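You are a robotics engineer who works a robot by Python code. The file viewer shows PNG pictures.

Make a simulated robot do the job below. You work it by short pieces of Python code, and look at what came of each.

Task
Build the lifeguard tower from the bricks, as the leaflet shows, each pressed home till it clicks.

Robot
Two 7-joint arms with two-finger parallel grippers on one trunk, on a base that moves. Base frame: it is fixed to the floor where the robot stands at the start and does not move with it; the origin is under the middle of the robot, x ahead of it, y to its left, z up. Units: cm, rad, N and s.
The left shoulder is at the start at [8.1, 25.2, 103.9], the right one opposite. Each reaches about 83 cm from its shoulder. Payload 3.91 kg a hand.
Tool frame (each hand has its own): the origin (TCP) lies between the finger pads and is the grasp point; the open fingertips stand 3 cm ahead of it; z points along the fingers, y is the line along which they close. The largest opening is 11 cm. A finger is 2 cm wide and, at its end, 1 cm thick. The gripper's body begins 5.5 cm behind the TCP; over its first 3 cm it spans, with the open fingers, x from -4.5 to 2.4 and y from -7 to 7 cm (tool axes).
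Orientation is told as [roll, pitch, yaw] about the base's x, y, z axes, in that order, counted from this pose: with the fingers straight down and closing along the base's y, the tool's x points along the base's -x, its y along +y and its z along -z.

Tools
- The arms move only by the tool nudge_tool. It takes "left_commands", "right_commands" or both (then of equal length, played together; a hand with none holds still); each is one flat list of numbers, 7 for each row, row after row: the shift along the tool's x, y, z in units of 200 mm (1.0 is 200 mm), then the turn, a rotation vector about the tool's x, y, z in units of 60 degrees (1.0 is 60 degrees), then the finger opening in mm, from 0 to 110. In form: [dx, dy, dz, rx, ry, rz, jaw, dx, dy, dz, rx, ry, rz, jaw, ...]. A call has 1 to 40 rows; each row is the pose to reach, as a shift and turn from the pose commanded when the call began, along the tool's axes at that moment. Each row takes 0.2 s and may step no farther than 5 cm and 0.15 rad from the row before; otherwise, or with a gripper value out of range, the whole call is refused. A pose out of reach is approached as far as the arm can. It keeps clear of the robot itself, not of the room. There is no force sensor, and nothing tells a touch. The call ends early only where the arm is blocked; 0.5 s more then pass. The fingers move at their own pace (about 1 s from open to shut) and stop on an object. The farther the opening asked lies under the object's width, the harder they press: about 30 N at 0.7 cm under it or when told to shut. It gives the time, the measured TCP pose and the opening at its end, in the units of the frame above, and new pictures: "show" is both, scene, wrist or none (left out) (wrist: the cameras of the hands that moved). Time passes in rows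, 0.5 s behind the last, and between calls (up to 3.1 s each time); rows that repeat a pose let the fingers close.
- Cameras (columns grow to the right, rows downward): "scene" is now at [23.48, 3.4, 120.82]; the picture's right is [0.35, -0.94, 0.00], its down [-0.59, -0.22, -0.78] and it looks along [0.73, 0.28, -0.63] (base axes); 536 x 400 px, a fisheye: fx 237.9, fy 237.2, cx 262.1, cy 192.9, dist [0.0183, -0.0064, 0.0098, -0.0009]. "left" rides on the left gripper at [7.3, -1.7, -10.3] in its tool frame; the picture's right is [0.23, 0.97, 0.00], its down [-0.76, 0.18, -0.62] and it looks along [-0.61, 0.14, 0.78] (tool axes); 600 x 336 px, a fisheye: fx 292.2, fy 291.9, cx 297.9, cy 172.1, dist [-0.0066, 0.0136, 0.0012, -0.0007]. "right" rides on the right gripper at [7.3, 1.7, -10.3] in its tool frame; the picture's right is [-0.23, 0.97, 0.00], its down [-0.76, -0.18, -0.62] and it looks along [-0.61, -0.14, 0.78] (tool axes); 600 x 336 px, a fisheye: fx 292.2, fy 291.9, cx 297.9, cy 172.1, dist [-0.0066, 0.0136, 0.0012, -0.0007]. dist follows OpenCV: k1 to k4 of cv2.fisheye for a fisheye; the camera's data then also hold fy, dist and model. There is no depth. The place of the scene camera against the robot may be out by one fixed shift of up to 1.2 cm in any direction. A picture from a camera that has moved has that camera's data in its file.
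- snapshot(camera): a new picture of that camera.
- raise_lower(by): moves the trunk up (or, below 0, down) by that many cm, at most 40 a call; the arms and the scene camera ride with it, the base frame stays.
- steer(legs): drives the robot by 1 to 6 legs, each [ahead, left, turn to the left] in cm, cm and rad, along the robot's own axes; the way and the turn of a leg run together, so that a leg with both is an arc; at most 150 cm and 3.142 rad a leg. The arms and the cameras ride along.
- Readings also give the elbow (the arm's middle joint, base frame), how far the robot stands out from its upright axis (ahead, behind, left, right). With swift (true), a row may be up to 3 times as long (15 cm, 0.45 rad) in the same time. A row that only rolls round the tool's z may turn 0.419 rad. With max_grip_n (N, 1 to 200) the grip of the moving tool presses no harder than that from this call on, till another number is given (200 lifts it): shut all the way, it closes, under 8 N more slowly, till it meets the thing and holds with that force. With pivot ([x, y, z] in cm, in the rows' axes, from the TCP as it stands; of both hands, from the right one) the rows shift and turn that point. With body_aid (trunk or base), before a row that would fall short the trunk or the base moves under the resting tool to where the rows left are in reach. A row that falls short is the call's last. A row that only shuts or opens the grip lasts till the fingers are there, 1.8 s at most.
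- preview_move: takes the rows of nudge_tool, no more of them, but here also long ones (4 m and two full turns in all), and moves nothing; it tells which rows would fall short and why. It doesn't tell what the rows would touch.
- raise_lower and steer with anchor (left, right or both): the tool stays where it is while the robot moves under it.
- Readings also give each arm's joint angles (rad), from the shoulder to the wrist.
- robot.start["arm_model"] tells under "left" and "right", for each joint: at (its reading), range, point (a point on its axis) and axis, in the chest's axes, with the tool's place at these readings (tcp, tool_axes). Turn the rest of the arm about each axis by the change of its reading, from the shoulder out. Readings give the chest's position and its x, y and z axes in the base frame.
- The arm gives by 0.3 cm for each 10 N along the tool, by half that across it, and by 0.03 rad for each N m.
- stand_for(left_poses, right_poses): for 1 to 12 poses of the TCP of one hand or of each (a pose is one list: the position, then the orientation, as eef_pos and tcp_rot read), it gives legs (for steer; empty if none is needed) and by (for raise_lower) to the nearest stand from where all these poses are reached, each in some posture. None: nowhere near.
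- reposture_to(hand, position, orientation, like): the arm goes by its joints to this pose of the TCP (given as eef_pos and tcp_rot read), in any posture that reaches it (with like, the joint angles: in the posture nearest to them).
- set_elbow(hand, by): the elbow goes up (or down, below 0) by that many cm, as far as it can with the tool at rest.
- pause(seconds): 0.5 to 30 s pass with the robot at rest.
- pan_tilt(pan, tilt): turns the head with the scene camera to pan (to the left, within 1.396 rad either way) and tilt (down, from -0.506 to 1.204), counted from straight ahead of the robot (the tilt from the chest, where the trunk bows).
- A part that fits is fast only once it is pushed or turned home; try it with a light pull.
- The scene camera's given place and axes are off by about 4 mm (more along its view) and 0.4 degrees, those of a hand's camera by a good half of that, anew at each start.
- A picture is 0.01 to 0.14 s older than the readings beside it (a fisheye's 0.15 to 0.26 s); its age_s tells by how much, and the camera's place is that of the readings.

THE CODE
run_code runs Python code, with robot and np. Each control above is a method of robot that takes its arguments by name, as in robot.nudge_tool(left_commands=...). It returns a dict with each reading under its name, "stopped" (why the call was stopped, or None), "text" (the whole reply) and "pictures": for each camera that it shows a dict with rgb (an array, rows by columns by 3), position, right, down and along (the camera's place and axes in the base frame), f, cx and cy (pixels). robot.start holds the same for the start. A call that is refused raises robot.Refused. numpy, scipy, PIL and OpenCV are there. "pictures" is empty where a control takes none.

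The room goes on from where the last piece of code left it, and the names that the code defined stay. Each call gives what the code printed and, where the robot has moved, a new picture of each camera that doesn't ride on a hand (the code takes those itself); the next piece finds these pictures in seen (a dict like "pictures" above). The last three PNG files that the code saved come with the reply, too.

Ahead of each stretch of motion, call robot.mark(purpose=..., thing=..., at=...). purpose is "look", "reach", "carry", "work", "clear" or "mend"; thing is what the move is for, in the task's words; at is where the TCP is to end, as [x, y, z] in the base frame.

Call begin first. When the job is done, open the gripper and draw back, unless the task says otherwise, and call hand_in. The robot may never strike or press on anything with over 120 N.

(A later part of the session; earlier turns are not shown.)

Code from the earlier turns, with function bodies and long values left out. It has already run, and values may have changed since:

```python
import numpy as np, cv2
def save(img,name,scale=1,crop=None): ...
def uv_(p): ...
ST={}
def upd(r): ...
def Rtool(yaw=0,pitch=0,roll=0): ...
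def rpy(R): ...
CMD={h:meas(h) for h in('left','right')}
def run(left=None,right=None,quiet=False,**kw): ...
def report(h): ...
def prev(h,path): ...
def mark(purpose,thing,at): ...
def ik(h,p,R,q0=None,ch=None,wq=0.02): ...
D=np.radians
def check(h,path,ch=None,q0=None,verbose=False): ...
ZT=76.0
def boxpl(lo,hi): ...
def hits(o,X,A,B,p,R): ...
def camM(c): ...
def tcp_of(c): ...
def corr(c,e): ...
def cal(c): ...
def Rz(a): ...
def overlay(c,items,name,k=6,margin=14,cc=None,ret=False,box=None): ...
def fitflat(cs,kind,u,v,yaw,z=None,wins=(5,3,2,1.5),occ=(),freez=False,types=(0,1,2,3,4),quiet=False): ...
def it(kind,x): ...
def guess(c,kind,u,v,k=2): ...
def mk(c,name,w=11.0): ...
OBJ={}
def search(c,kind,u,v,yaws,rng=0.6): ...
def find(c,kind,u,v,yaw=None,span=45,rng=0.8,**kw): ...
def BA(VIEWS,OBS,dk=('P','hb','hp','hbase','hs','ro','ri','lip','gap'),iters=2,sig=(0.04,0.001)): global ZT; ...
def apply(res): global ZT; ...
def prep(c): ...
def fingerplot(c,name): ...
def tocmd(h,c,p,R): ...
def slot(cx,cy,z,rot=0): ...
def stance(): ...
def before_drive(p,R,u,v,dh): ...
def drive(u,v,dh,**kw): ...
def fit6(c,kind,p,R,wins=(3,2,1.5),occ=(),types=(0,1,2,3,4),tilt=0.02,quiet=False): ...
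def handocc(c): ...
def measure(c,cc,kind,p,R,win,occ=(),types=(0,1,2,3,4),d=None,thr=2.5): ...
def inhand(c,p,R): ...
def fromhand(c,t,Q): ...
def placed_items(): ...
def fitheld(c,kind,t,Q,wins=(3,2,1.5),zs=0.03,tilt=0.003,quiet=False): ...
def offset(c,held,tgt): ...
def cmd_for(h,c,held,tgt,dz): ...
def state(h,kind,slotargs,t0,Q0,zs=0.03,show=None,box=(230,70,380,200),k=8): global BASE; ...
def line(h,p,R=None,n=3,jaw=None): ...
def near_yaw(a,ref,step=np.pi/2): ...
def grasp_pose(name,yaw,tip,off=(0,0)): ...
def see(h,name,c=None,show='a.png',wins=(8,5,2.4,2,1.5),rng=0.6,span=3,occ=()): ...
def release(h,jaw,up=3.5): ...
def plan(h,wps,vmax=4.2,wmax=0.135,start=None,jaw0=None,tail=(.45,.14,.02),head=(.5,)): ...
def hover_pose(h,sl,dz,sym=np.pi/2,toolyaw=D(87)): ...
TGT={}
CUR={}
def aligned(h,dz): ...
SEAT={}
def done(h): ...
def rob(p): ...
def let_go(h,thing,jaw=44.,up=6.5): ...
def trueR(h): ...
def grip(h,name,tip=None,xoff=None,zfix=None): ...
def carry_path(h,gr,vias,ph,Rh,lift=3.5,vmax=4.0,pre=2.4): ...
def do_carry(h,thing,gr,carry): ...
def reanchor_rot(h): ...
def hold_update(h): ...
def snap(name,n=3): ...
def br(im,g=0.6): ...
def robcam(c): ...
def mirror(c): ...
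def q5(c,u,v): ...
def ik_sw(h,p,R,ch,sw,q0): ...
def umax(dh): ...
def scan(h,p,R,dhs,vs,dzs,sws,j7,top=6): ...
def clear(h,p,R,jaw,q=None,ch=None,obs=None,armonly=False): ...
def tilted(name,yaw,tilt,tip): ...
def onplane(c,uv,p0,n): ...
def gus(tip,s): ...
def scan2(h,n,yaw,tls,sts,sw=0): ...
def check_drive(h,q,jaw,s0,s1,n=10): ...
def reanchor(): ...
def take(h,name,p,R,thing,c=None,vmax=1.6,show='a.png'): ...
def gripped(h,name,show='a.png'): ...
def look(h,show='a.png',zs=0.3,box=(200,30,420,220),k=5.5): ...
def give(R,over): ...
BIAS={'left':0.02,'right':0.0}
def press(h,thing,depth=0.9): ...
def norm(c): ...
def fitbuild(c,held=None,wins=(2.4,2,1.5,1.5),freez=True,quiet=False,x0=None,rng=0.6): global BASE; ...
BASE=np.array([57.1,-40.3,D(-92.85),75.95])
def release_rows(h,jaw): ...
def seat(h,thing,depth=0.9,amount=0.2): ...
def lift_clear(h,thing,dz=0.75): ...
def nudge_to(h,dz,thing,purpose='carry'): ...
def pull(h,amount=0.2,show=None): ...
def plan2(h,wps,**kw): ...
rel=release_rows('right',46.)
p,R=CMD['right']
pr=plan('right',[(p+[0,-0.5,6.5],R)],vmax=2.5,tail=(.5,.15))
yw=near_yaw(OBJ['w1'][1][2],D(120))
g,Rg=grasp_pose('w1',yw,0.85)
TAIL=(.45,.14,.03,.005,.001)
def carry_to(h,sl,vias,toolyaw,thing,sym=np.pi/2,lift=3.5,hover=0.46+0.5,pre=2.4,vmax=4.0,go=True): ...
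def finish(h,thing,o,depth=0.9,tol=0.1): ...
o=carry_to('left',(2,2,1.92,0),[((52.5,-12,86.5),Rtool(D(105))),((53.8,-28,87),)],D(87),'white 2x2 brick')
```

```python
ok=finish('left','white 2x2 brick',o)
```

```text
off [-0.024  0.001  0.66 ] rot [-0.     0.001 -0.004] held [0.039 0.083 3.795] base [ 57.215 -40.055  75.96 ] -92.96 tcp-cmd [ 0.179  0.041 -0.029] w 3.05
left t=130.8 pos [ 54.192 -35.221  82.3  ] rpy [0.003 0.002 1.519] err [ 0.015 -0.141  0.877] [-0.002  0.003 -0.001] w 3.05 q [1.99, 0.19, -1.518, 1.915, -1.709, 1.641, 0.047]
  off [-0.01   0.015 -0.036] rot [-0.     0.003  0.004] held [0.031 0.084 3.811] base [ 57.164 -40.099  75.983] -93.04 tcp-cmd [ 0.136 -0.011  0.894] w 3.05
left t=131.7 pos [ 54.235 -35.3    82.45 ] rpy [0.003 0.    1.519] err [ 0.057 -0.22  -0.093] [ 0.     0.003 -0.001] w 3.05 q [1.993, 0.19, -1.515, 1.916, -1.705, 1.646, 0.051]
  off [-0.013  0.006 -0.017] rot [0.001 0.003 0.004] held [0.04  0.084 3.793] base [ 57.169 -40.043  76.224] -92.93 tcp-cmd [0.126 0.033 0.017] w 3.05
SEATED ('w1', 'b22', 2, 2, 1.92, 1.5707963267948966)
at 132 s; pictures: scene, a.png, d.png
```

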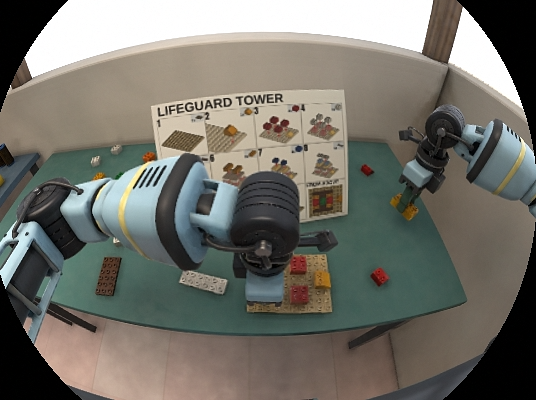

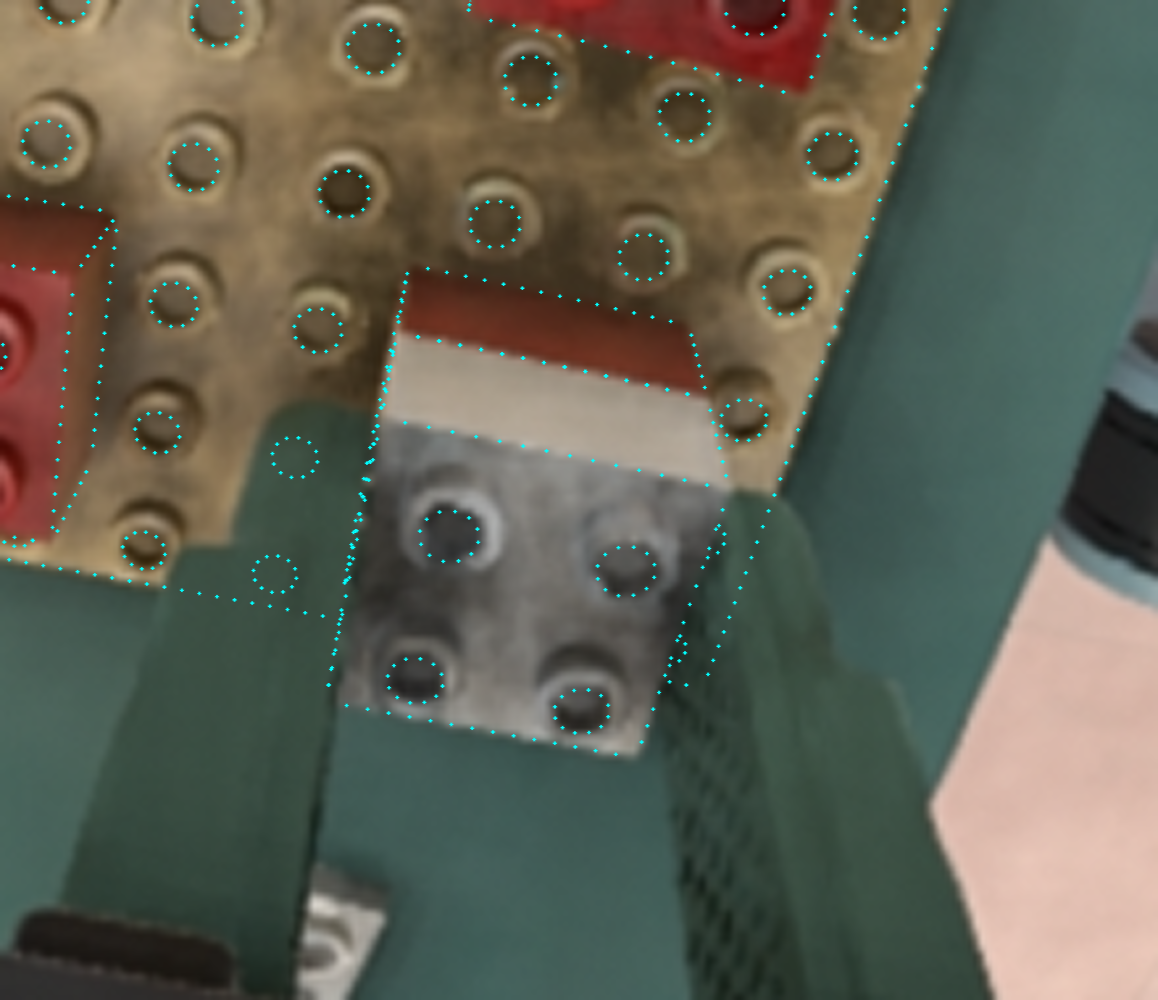

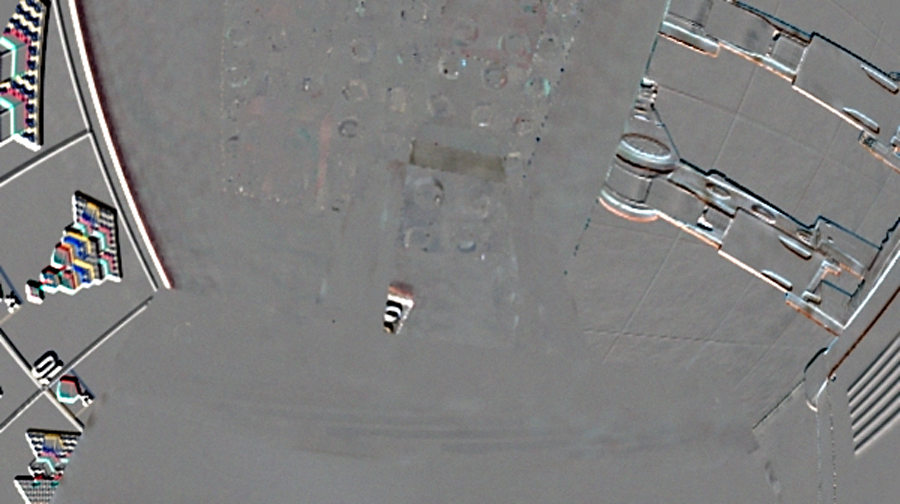

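```python
def go_hover(h,name,g,Rg,vias,thing,last,jaw=50.,reljaw=44.,up=3.8,above=3.2,vmax=4.0,go=True,rng=0.9):
    rel=release_rows(h,reljaw); p,R,_=rel[-1]; BASE[3]=ZT+0.05
    path=plan(h,[(p-up*R[:,2],R,reljaw)]+[(v[0],v[1] if len(v)>1 else Rg,jaw) for v in vias]+[(g+[0,0,above],Rg,jaw)],vmax=vmax,start=(p,R),jaw0=reljaw,tail=TAIL[:4])
    check(h,path); t=prev(h,rel+path); print(t)
    if not go or 'every row' not in t: return None
    mark('clear',last,p-up*R[:,2]); run(**{h:rel},quiet=True)
    mark('reach',thing,g); run(**{h:path}); return see(h,name,rng=rng,span=4.5,show='b.png')
yw=near_yaw(OBJ['w2'][1][2],D(100)); g,Rg=grasp_pose('w2',yw,0.85)
c=go_hover('left','w2',g,Rg,[((57,-14,86.5),Rtool(D(98))),],'white 2x2 brick','white 2x2 brick')
yw=near_yaw(OBJ['w2'][1][2],D(100)); g,Rg=grasp_pose('w2',yw,0.85)
c=take('left','w2',g,Rg,'white 2x2 brick',show='b.png')
o=carry_to('left',(2,6,1.92,0),[((59,-12,86.5),Rtool(D(98))),((60,-27,87.3),)],D(87),'white 2x2 brick')
```

```text
left 15 rows {'leaf': (5.3, 'cam', 12), 'wall': (36.1, 'body', 14)} ikerr 0.00 q [ 1.972  0.978 -1.41   1.75  -1.666  1.6   -0.547] elbow [ 41.306  17.679 101.288]
every row is in reach
left t=135.5 pos [66.557 -0.413 82.98 ] rpy [0.001 0.001 1.874] err [ 0.161 -0.131  0.069] [-0.001  0.001 -0.002] w 4.94 q [1.972, 0.974, -1.405, 1.745, -1.663, 1.604, -0.55]
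b22 u 66.366 v -0.362 yaw 17.52 z 75.861 n 147 med 0.23
  in tool axes [-0.029  0.277  7.128] yaw err -0.14
left t=137.1 pos [66.242 -0.461 79.61 ] rpy [0.    0.002 1.878] err [ 0.056 -0.126 -0.024] [-0.002 -0.001 -0.001] w 3.04 q [1.911, 0.976, -1.424, 1.745, -1.709, 1.541, -0.546]
  expected [0.102 0.085 3.686]
held b22 n 139 rms 0.48 t [ 0.061 -0.002  3.655] d [-0.003  0.002  0.004 -0.    -0.002  0.003]
left 16 rows {'leaf': (5.0, 'cam', 0), 'wall': (36.4, 'body', 0)} ikerr 0.00 q [ 2.018  0.168 -1.488  1.693 -1.694  1.645 -0.151] elbow [ 54.594  -5.126 100.152]
every row is in reach (2, 6, 1.92, 1.5707963267948966) [0.    0.001 1.52 ]
left t=140.4 pos [ 60.699 -35.527  82.99 ] rpy [-0.002  0.001  1.519] err [ 0.088 -0.178 -0.095] [-0.    -0.002 -0.001] w 3.04 q [2.014, 0.164, -1.492, 1.689, -1.7, 1.639, -0.152]
  off [ 0.138 -0.119  1.   ] rot [ 0.002 -0.004  0.004] held [0.099 0.074 3.608] base [ 57.245 -40.063  75.927] -92.89 tcp-cmd [ 0.268 -0.113  0.01 ] w 3.04
at 140 s; pictures: scene, b.png, a.png
```

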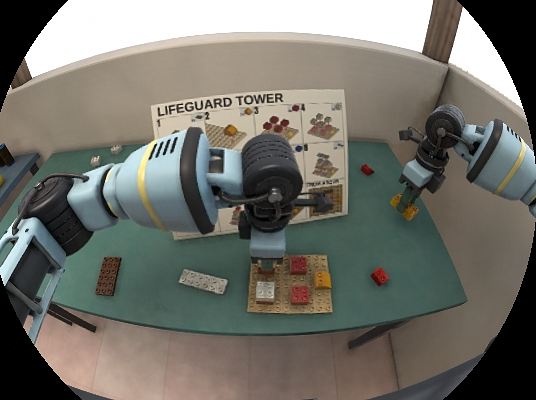

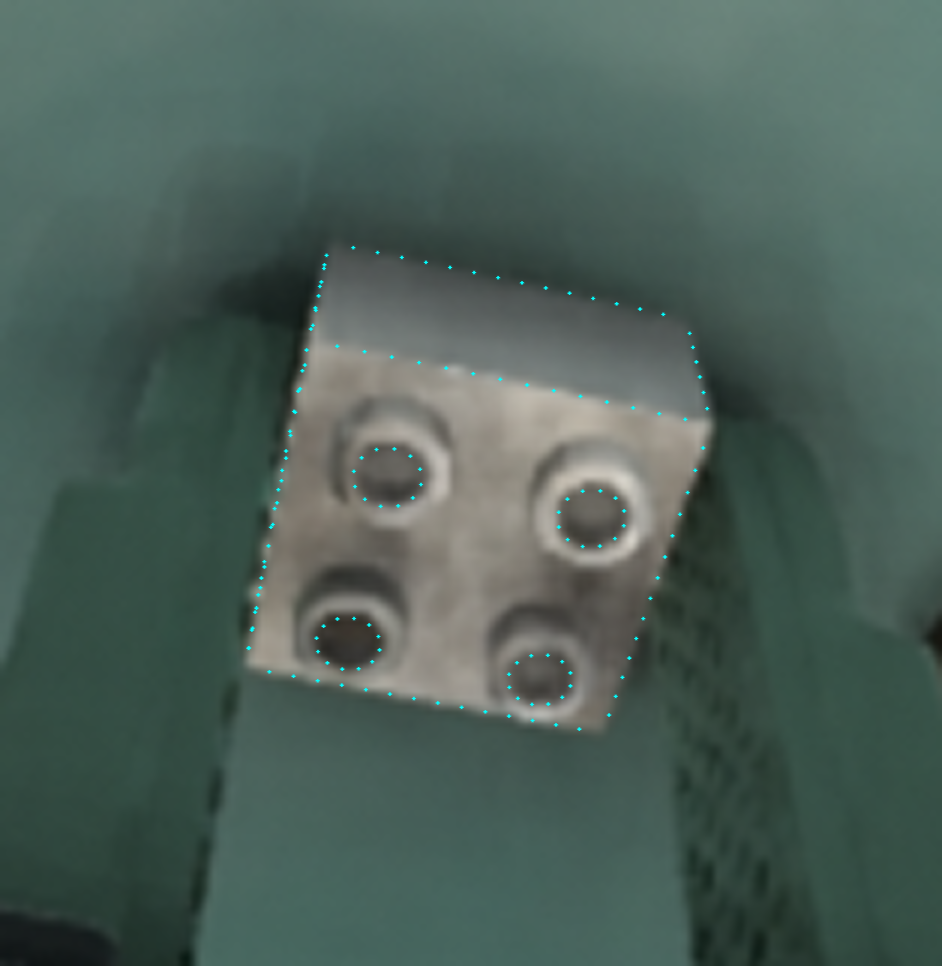

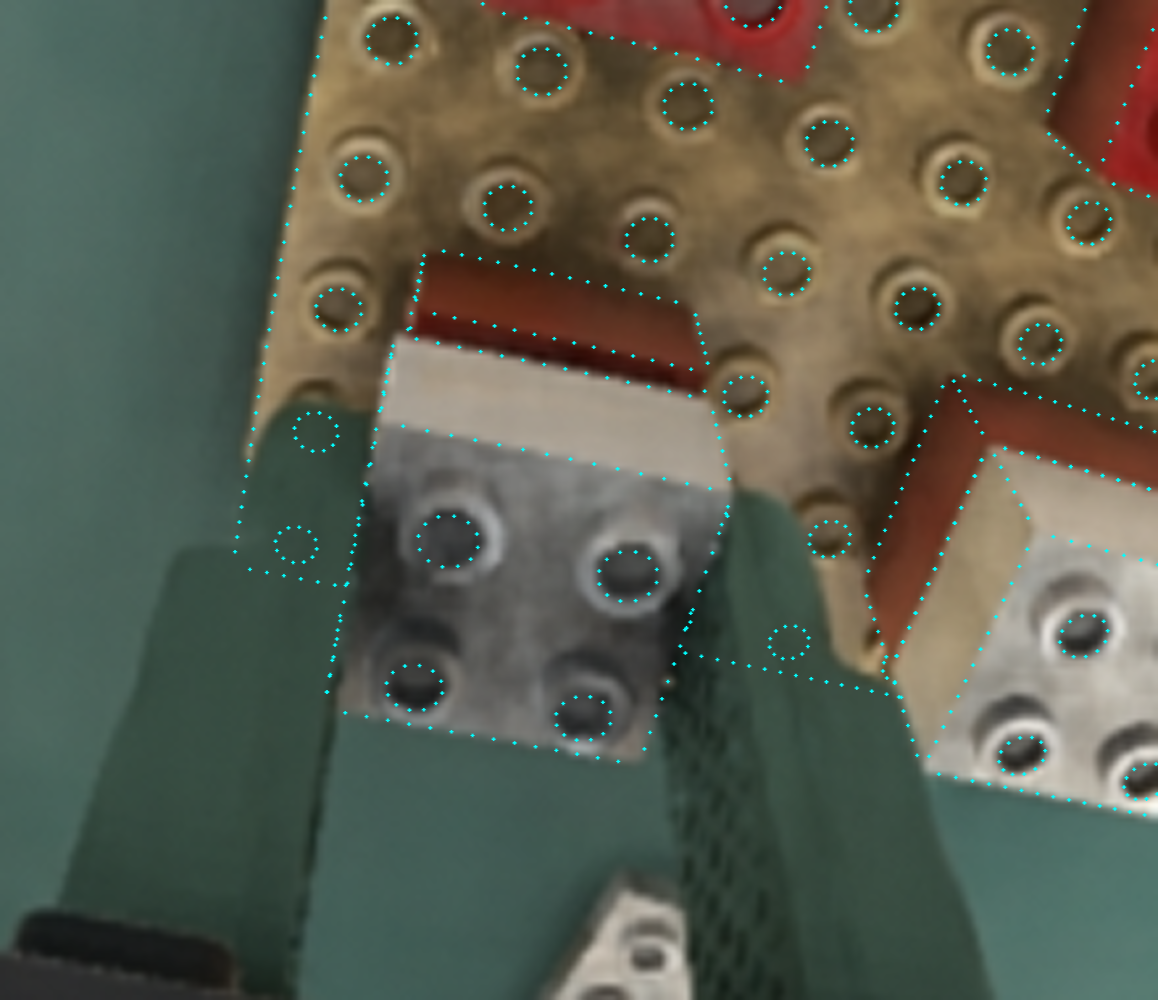

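```python
ok=finish('left','white 2x2 brick',o)
```

```text
off [-0.001  0.17   0.631] rot [ 0.001 -0.001  0.005] held [0.084 0.074 3.635] base [ 57.16  -40.133  75.8  ] -92.89 tcp-cmd [ 0.201 -0.026 -0.159] w 3.04
  off [ 0.001 -0.039  0.656] rot [ 0.001 -0.002 -0.005] held [0.095 0.077 3.611] base [ 57.178 -40.162  75.947] -92.77 tcp-cmd [ 0.206 -0.076 -0.079] w 3.04
left t=144.0 pos [ 60.655 -35.52   82.11 ] rpy [-0.004  0.006  1.519] err [ 0.18  -0.186  0.832] [-0.005 -0.004  0.003] w 3.04 q [1.998, 0.168, -1.503, 1.691, -1.719, 1.627, -0.154]
  off [ 0.013  0.024 -0.006] rot [-0.002 -0.006  0.002] held [0.082 0.079 3.636] base [ 57.328 -40.087  75.936] -92.62 tcp-cmd [0.346 0.01  0.85 ] w 3.04
left t=144.9 pos [ 60.439 -35.479  82.33 ] rpy [-0.002  0.     1.519] err [-0.036 -0.145 -0.068] [ 0.001 -0.002  0.003] w 3.04 q [2.004, 0.164, -1.501, 1.695, -1.712, 1.634, -0.148]
  off [0.019 0.016 0.008] rot [ 0.003 -0.002  0.   ] held [0.083 0.077 3.631] base [ 57.153 -40.082  76.145] -92.62 tcp-cmd [ 0.187 -0.009 -0.053] w 3.04
SEATED ('w2', 'b22', 2, 6, 1.92, 1.5707963267948966)
at 145 s; pictures: scene, a.png, d.png
```

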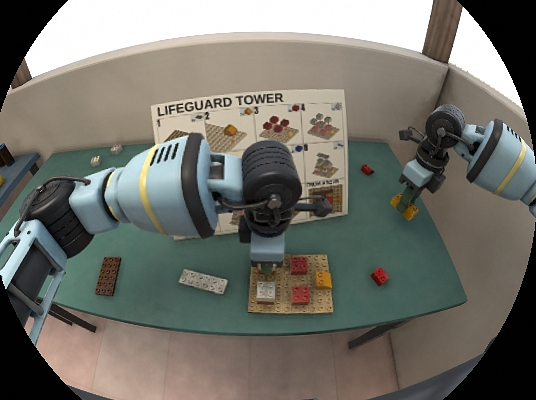

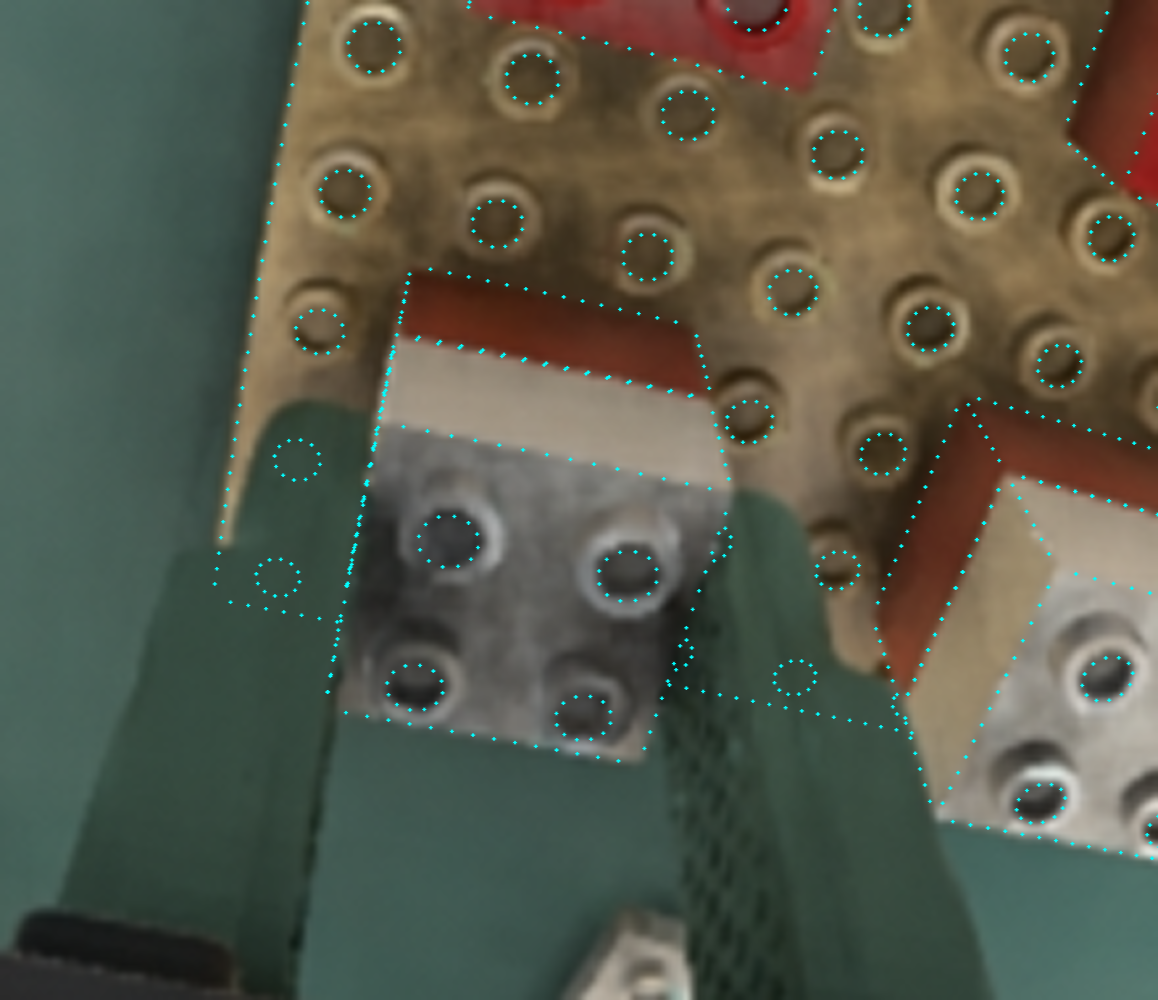

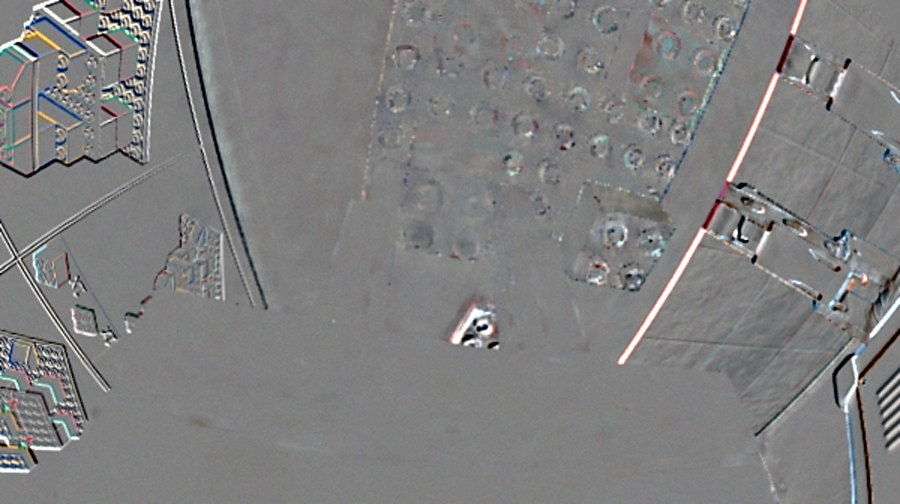

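```python
F2=(17.5,2,D(-44))
yw=near_yaw(OBJ['w3'][1][2],D(10)); g,Rg=grasp_pose('w3',yw,0.85)
Qp,QR=before_drive((90,24,86),Rg,*F2); print(Qp,rpy(QR))
rel=release_rows('left',44.); p,R,_=rel[-1]; BASE[3]=ZT+0.05
path=plan('left',[(p+[0,0,4.2],R,44),((56,-10,87.5),Rtool(D(80)),50),(Qp,QR,50)],vmax=4.4,start=(p,R),jaw0=44.,tail=(.5,.15))
qL=check('left',path); print(prev('left',rel+path))
check_drive('left',qL,50,stance(),F2); check_drive('right',np.array(ST['right_joint angles']),31,stance(),F2)
```

```text
[48.764 32.789 86.   ] [0.   0.   1.18]
left 19 rows {'leaf': (8.0, 'fing', 0), 'wall': (40.9, 'wrist', 0)} ikerr 0.00 q [ 1.959  1.696 -1.393  1.548 -1.547  1.558 -2.152] elbow [ 19.161  24.029 105.308]
every row is in reach
drive left {'leaf': (28.6, 'wrist', np.float64(1.0)), 'wall': (13.4, 'wrist', np.float64(1.0)), 'table': (np.float64(16.1), 'chest', np.float64(1.0))} end [89.8 24.  85.2]
drive right {'leaf': (10.4, 'cam', np.float64(0.0)), 'wall': (6.1, 'elbow', np.float64(0.0)), 'table': (np.float64(16.1), 'chest', np.float64(1.0))} end [ 31.6 -61.1  85.4]
at 145 s; pictures: scene
```

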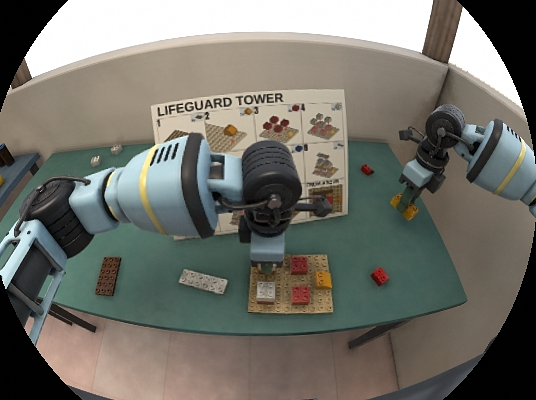

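```python
mark('clear','white 2x2 brick',path[2][0]); run(left=rel,quiet=True)
mark('reach','white 2x2 brick at the back left',g); run(left=path,quiet=True); drive(*F2); upd(robot.pan_tilt(pan=0.6,tilt=0.75)); reanchor(); report('left')
path=plan('left',[(g+[0,0,3.2],Rg,50)],vmax=3,tail=TAIL[:4]); check('left',path); t=prev('left',path); print(t)
run(left=path); c=see('left','w3',rng=0.9,span=4.5,show='b.png'); save(c['rgb'],'a.png',2)
x=OBJ['w4'][1]; print(fitflat(c,'b22',*search(c,'b22',x[0],x[1],x[2]+D(np.arange(-4,5,2)),0.7),wins=(2.4,2,1.5)))
```

```text
stance 17.844795328753943 2.6304903867684915 -43.68129558744187 t 153.5 out [63.8, 31.5, 70.5, 58.7]
left t=154.9 pos [89.423 25.283 86.01 ] rpy [-0.    -0.002  0.377] err [-0.053  0.001 -0.021] [-0.  0. -0.] w 4.95 q [1.913, 1.705, -1.351, 1.569, -1.539, 1.553, -2.142]
left 8 rows {'leaf': (30.1, 'wrist', 0), 'wall': (4.8, 'body', 6)} ikerr 0.00 q [ 1.909  1.432 -1.36   1.032 -1.584  1.528 -2.418] elbow [ 68.635  34.055 103.26 ]
every row is in reach
left t=156.5 pos [98.52  26.212 82.83 ] rpy [-0.001  0.004  0.37 ] err [ 0.041 -0.047 -0.081] [-0.002  0.003 -0.001] w 4.95 q [1.885, 1.426, -1.328, 1.021, -1.588, 1.534, -2.426]
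b22 u 98.431 v 26.046 yaw 20.47 z 75.861 n 149 med 0.27
  in tool axes [ 0.21  -0.155  6.911] yaw err 0.62
b22 u 104.943 v 19.712 yaw -10.76 z 75.861 n 123 med 0.19
[104.943  19.712  -0.188  75.861]
at 157 s; pictures: scene, b.png, a.png
```

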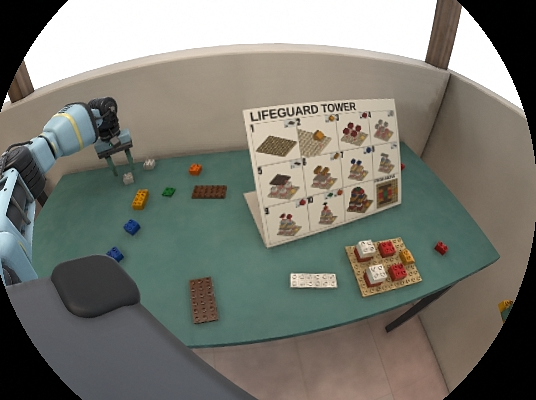

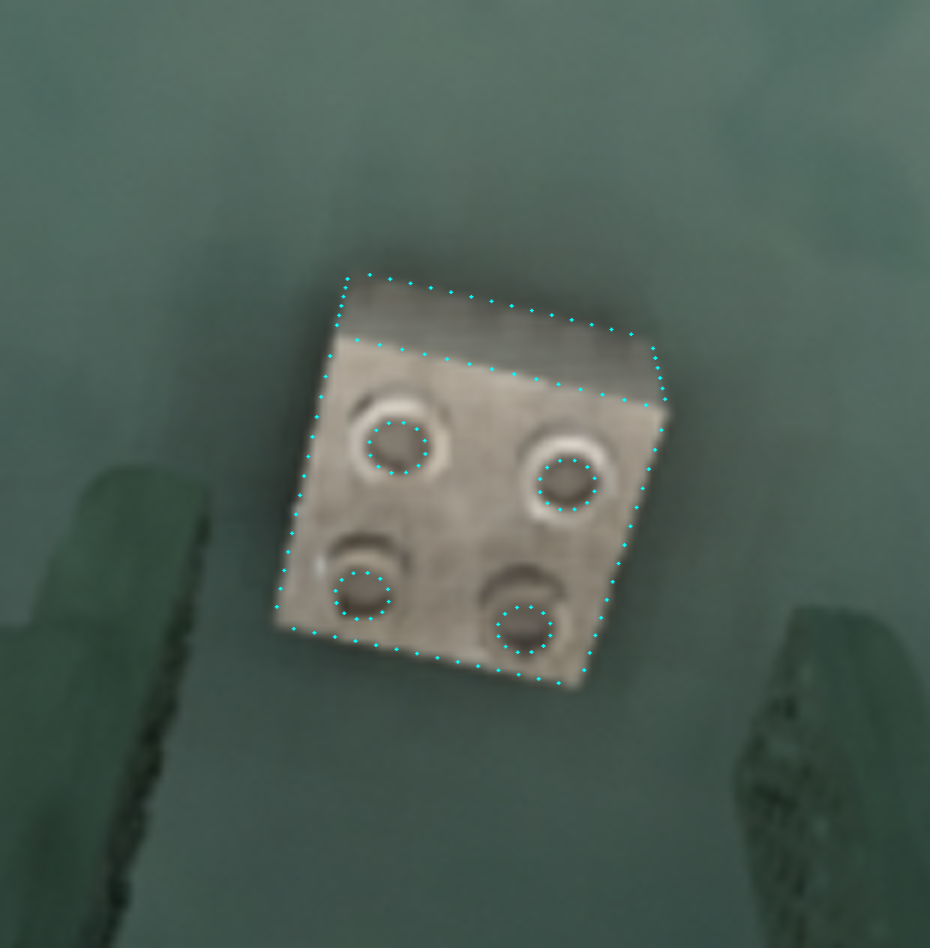

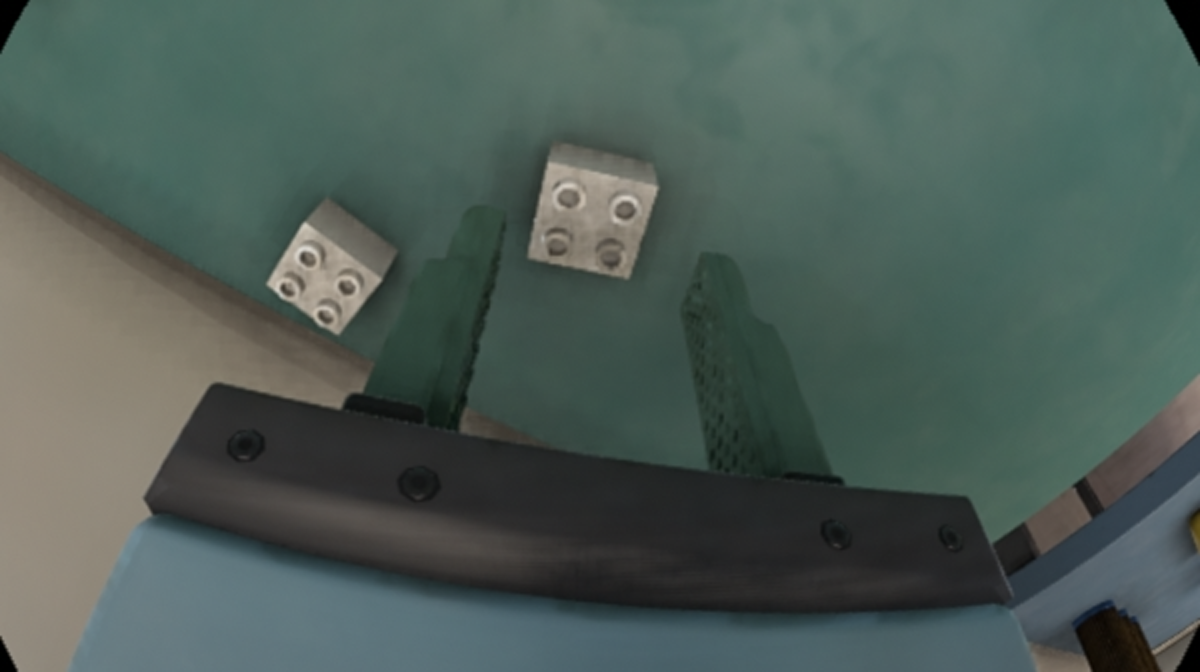

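```python
OBJ['w4'][1][:3]=[105.0,19.75,D(-10.5)]
yw=near_yaw(OBJ['w3'][1][2],D(10)); g,Rg=grasp_pose('w3',yw,0.92)
c=take('left','w3',g,Rg,'white 2x2 brick',show=None)
o=carry_to('left',(6,2,1.92,0),[((78,10,87.5),Rtool(D(8))),((59,-12,88),),((54.3,-33,88),)],D(-3),'white 2x2 brick',vmax=4.3,pre=3)
```

```text
left t=158.3 pos [98.302 25.815 79.8  ] rpy [-0.     0.004  0.361] err [-0.052 -0.135 -0.12 ] [-0.001  0.004  0.001] w 3.05 q [1.817, 1.412, -1.347, 1.014, -1.555, 1.454, -2.429]
  expected [-0.051  0.085  4.01 ]
held b22 n 139 rms 0.43 t [0.004 0.08  3.919] d [-0.001  0.     0.002  0.    -0.002 -0.004]
left 27 rows {'leaf': (7.3, 'body', 11), 'wall': (5.0, 'body', 0)} ikerr 0.00 q [ 2.047 -0.096 -1.464  1.034 -1.718  1.617 -1.308] elbow [ 60.408 -11.451 101.358]
every row is in reach (6, 2, 1.92, 1.5707963267948966) [-0.     0.002 -0.046]
left t=163.8 pos [ 53.698 -41.717  83.63 ] rpy [ 0.001 -0.001 -0.046] err [-0.194 -0.103  0.28 ] [ 0.001 -0.003 -0.001] w 3.05 q [2.054, -0.099, -1.466, 1.031, -1.714, 1.618, -1.307]
  off [ 0.009 -0.159  1.165] rot [-0.001 -0.003  0.008] held [-0.014  0.089  3.931] base [ 57.11  -40.008  75.888] -92.68 tcp-cmd [-0.071 -0.086  0.194] w 3.05
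at 164 s; pictures: scene, a.png
```

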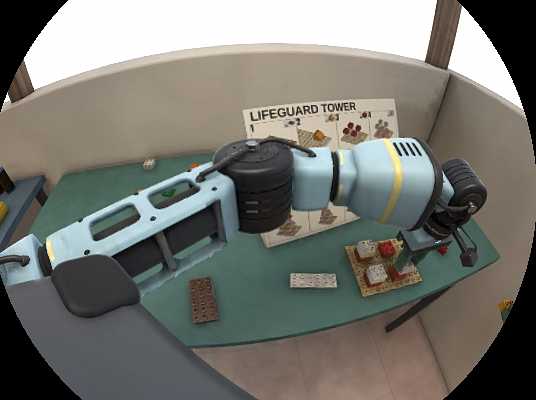

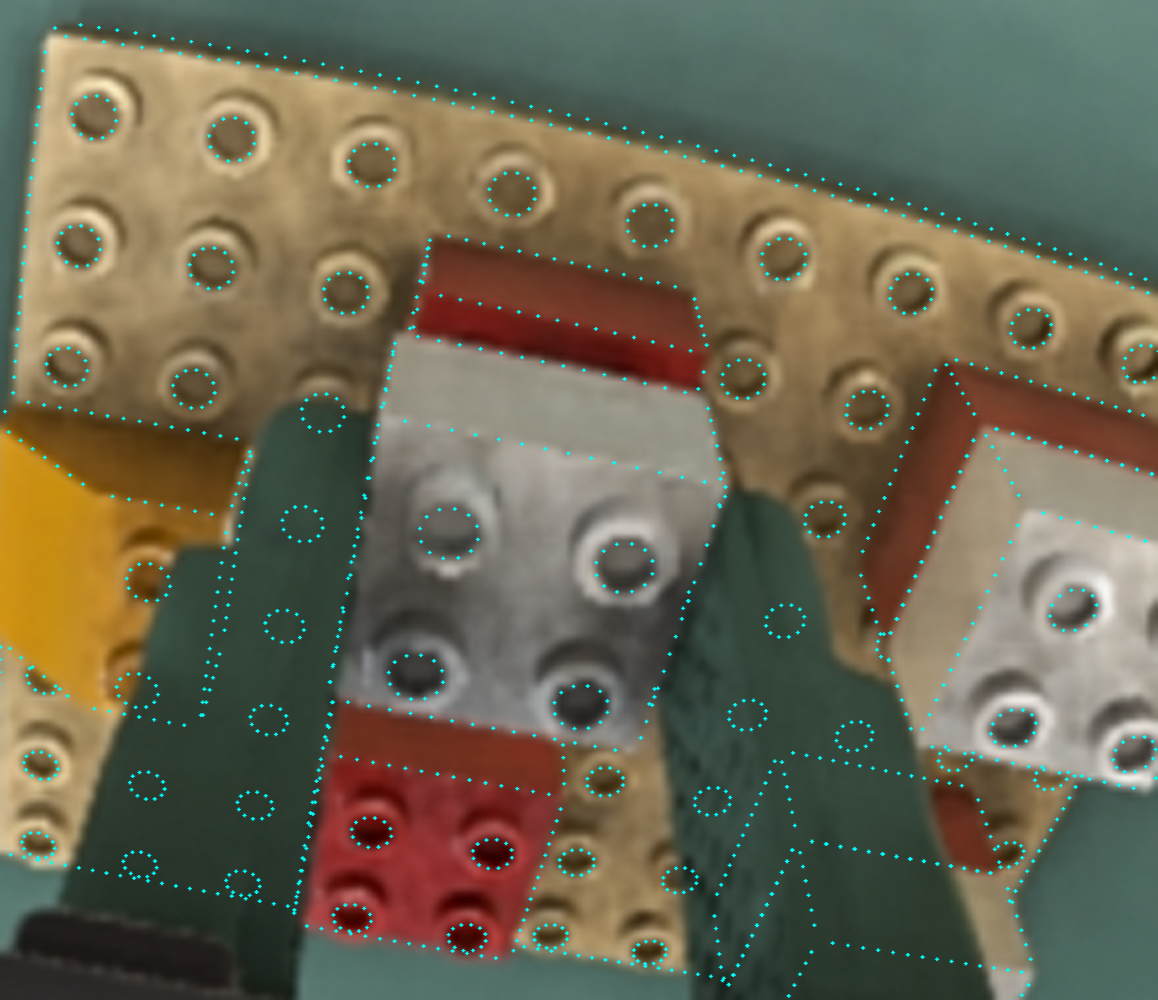

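```python
ok=finish('left','white 2x2 brick',o)
for tl in(-20,-25,-30):
    p,R=tilted('w4',D(-10.5),D(tl),1.15); q,e=ik('left',p,R,np.array([1.9,1.4,-1.4,1.1,-1.6,1.1,-2.8])); print(tl,p,q,e,clear('left',p,R,48,q))
```

```text
off [0.028 0.003 0.481] rot [-0.001 -0.004 -0.002] held [-0.013  0.086  3.93 ] base [ 57.137 -39.978  75.928] -92.69 tcp-cmd [-0.018 -0.051  0.013] w 3.05
left t=166.4 pos [ 53.825 -41.501  82.77 ] rpy [-0.005  0.002 -0.053] err [-0.055 -0.043  1.286] [-0.005  0.    -0.003] w 3.05 q [2.039, -0.093, -1.471, 1.035, -1.721, 1.602, -1.319]
  off [ 0.119 -0.017  0.363] rot [-0.004 -0.002 -0.006] held [-0.012  0.087  3.922] base [ 57.215 -39.96   75.963] -92.59 tcp-cmd [ 0.171 -0.048  1.324] w 3.05
NOT SEATED
-20 [104.152  19.907  79.83 ] [ 1.873  1.37  -1.437  1.095 -1.669  1.09  -2.812] 1.7176939376670524e-06 {'leaf': (28.7, 'wrist'), 'wall': (2.3, 'body')}
-25 [103.96   19.943  79.73 ] [ 1.846  1.426 -1.448  1.2   -1.719  0.982 -2.733] 1.0740335127649583e-05 {'leaf': (28.5, 'wrist'), 'wall': (3.0, 'fing')}
-30 [103.781  19.976  79.609] [ 1.82   1.474 -1.464  1.289 -1.786  0.873 -2.645] 2.0966848834145648e-05 {'leaf': (28.5, 'wrist'), 'wall': (3.0, 'fing')}
at 166 s; pictures: scene, a.png
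```

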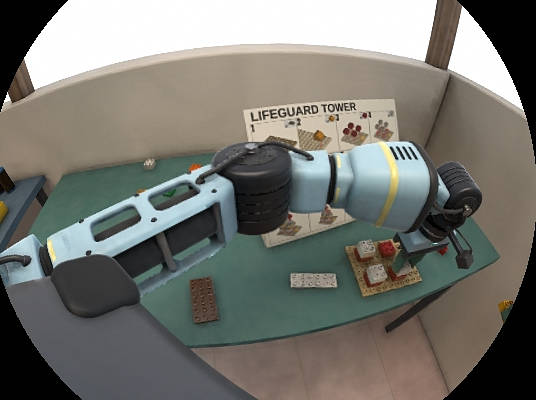

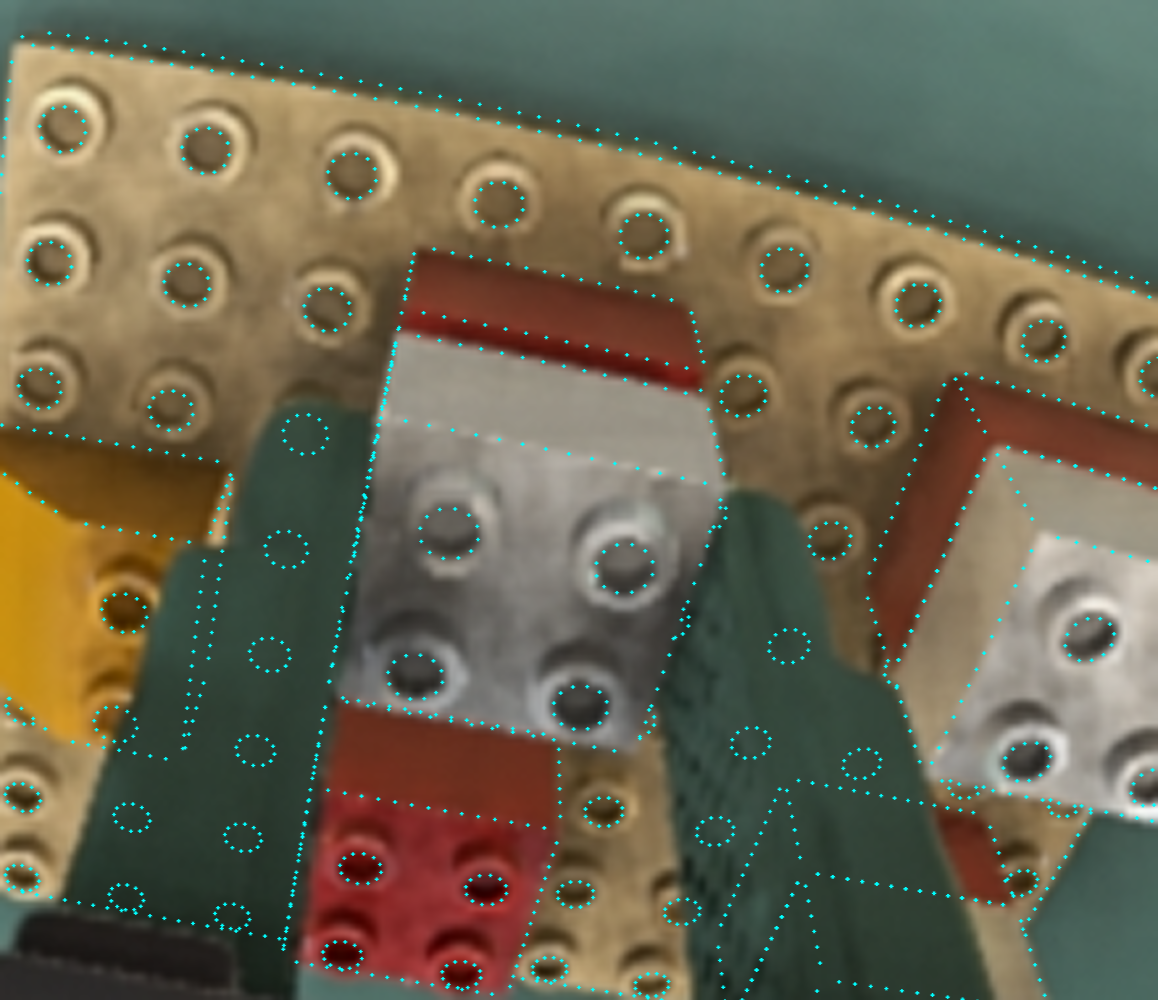

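```python
def ease_slide(h,thing,dzc=0.3,gain=1.0,purpose='mend'):
    c,held,(pt,Rt)=CUR[h]; o,_=offset(c,held,(pt,Rt)); ps,R=SEAT[h]; p0,_=CMD[h]
    ax=-R[:,0]*[1,1,0]; d=(-Rt@np.array([o[0],o[1],0])+BIAS[h]*ax/np.linalg.norm(ax))*gain
    a=ps+[0,0,dzc+0.2]; b=a+d; e=ps+d+[0,0,dzc-0.1]; SEAT[h]=(ps+d,R); mark(purpose,thing,e)
    rows_=([(p0+(a-p0)*0.7,R,0.)] if a[2]-p0[2]>0.6 else [])+[(a,R,0.),(b,R,0.),(b+(e-b)*0.8,R,0.),(b+(e-b)*0.98,R,0.),(e,R,0.),(e-[0,0,.002],R,0.)]
    run(**{h:rows_}); return look(h)
o=ease_slide('left','white 2x2 brick')
```

```text
left t=167.9 pos [ 53.67  -41.392  82.89 ] rpy [-0.001 -0.002 -0.054] err [-0.114  0.045  0.288] [-0.001 -0.004 -0.004] w 3.05 q [2.042, -0.091, -1.475, 1.052, -1.719, 1.607, -1.304]
  off [-0.119  0.071  0.384] rot [-0.001 -0.006 -0.003] held [-0.025  0.092  3.939] base [ 57.157 -39.951  75.984] -92.76 tcp-cmd [-0.061  0.031  0.265] w 3.05
at 168 s; pictures: scene, a.png
```

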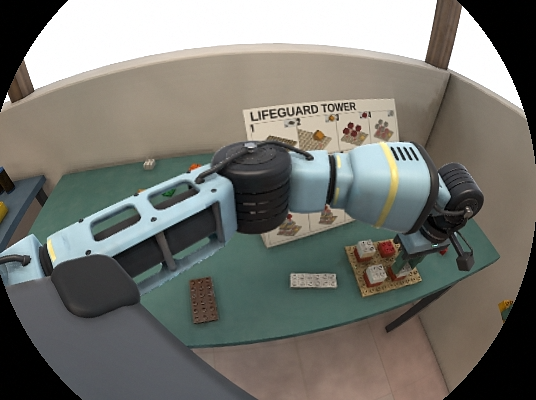

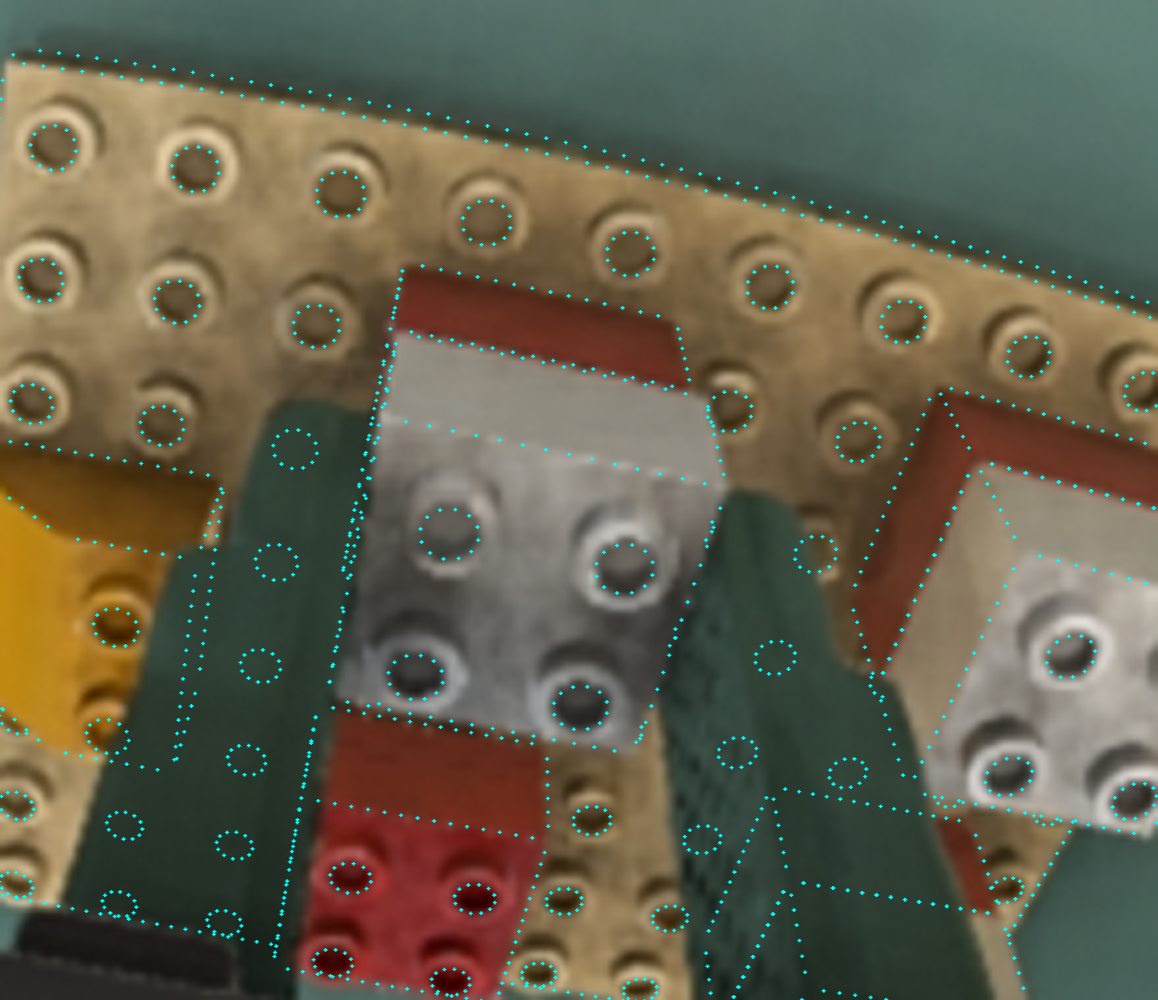

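```python
def slide(h,thing,gain=1.15,purpose='work'):
    c,held,(pt,Rt)=CUR[h]; o,r=offset(c,held,(pt,Rt)); ps,R=SEAT[h]; p0,_=CMD[h]
    ax=-R[:,0]*[1,1,0]; d=(-Rt@np.array([o[0],o[1],0])+BIAS[h]*ax/np.linalg.norm(ax))*gain
    SEAT[h]=(ps+d,R); mark(purpose,thing,p0+d)
    run(**{h:[(p0+d*s,R,0.) for s in(0.6,0.95,0.995,1)]}); return look(h)
o=slide('left','white 2x2 brick',purpose='mend')
```

```text
left t=168.8 pos [ 53.835 -41.557  82.65 ] rpy [ 0.001  0.    -0.054] err [-0.104 -0.031  0.048] [ 0.001 -0.002 -0.004] w 3.05 q [2.042, -0.096, -1.475, 1.035, -1.719, 1.606, -1.316]
  off [ 0.044 -0.011  0.299] rot [ 0.001 -0.002 -0.004] held [-0.015  0.085  3.922] base [ 57.154 -39.917  75.989] -92.62 tcp-cmd [-0.036  0.054  0.167] w 3.05
at 169 s; pictures: scene, a.png
```

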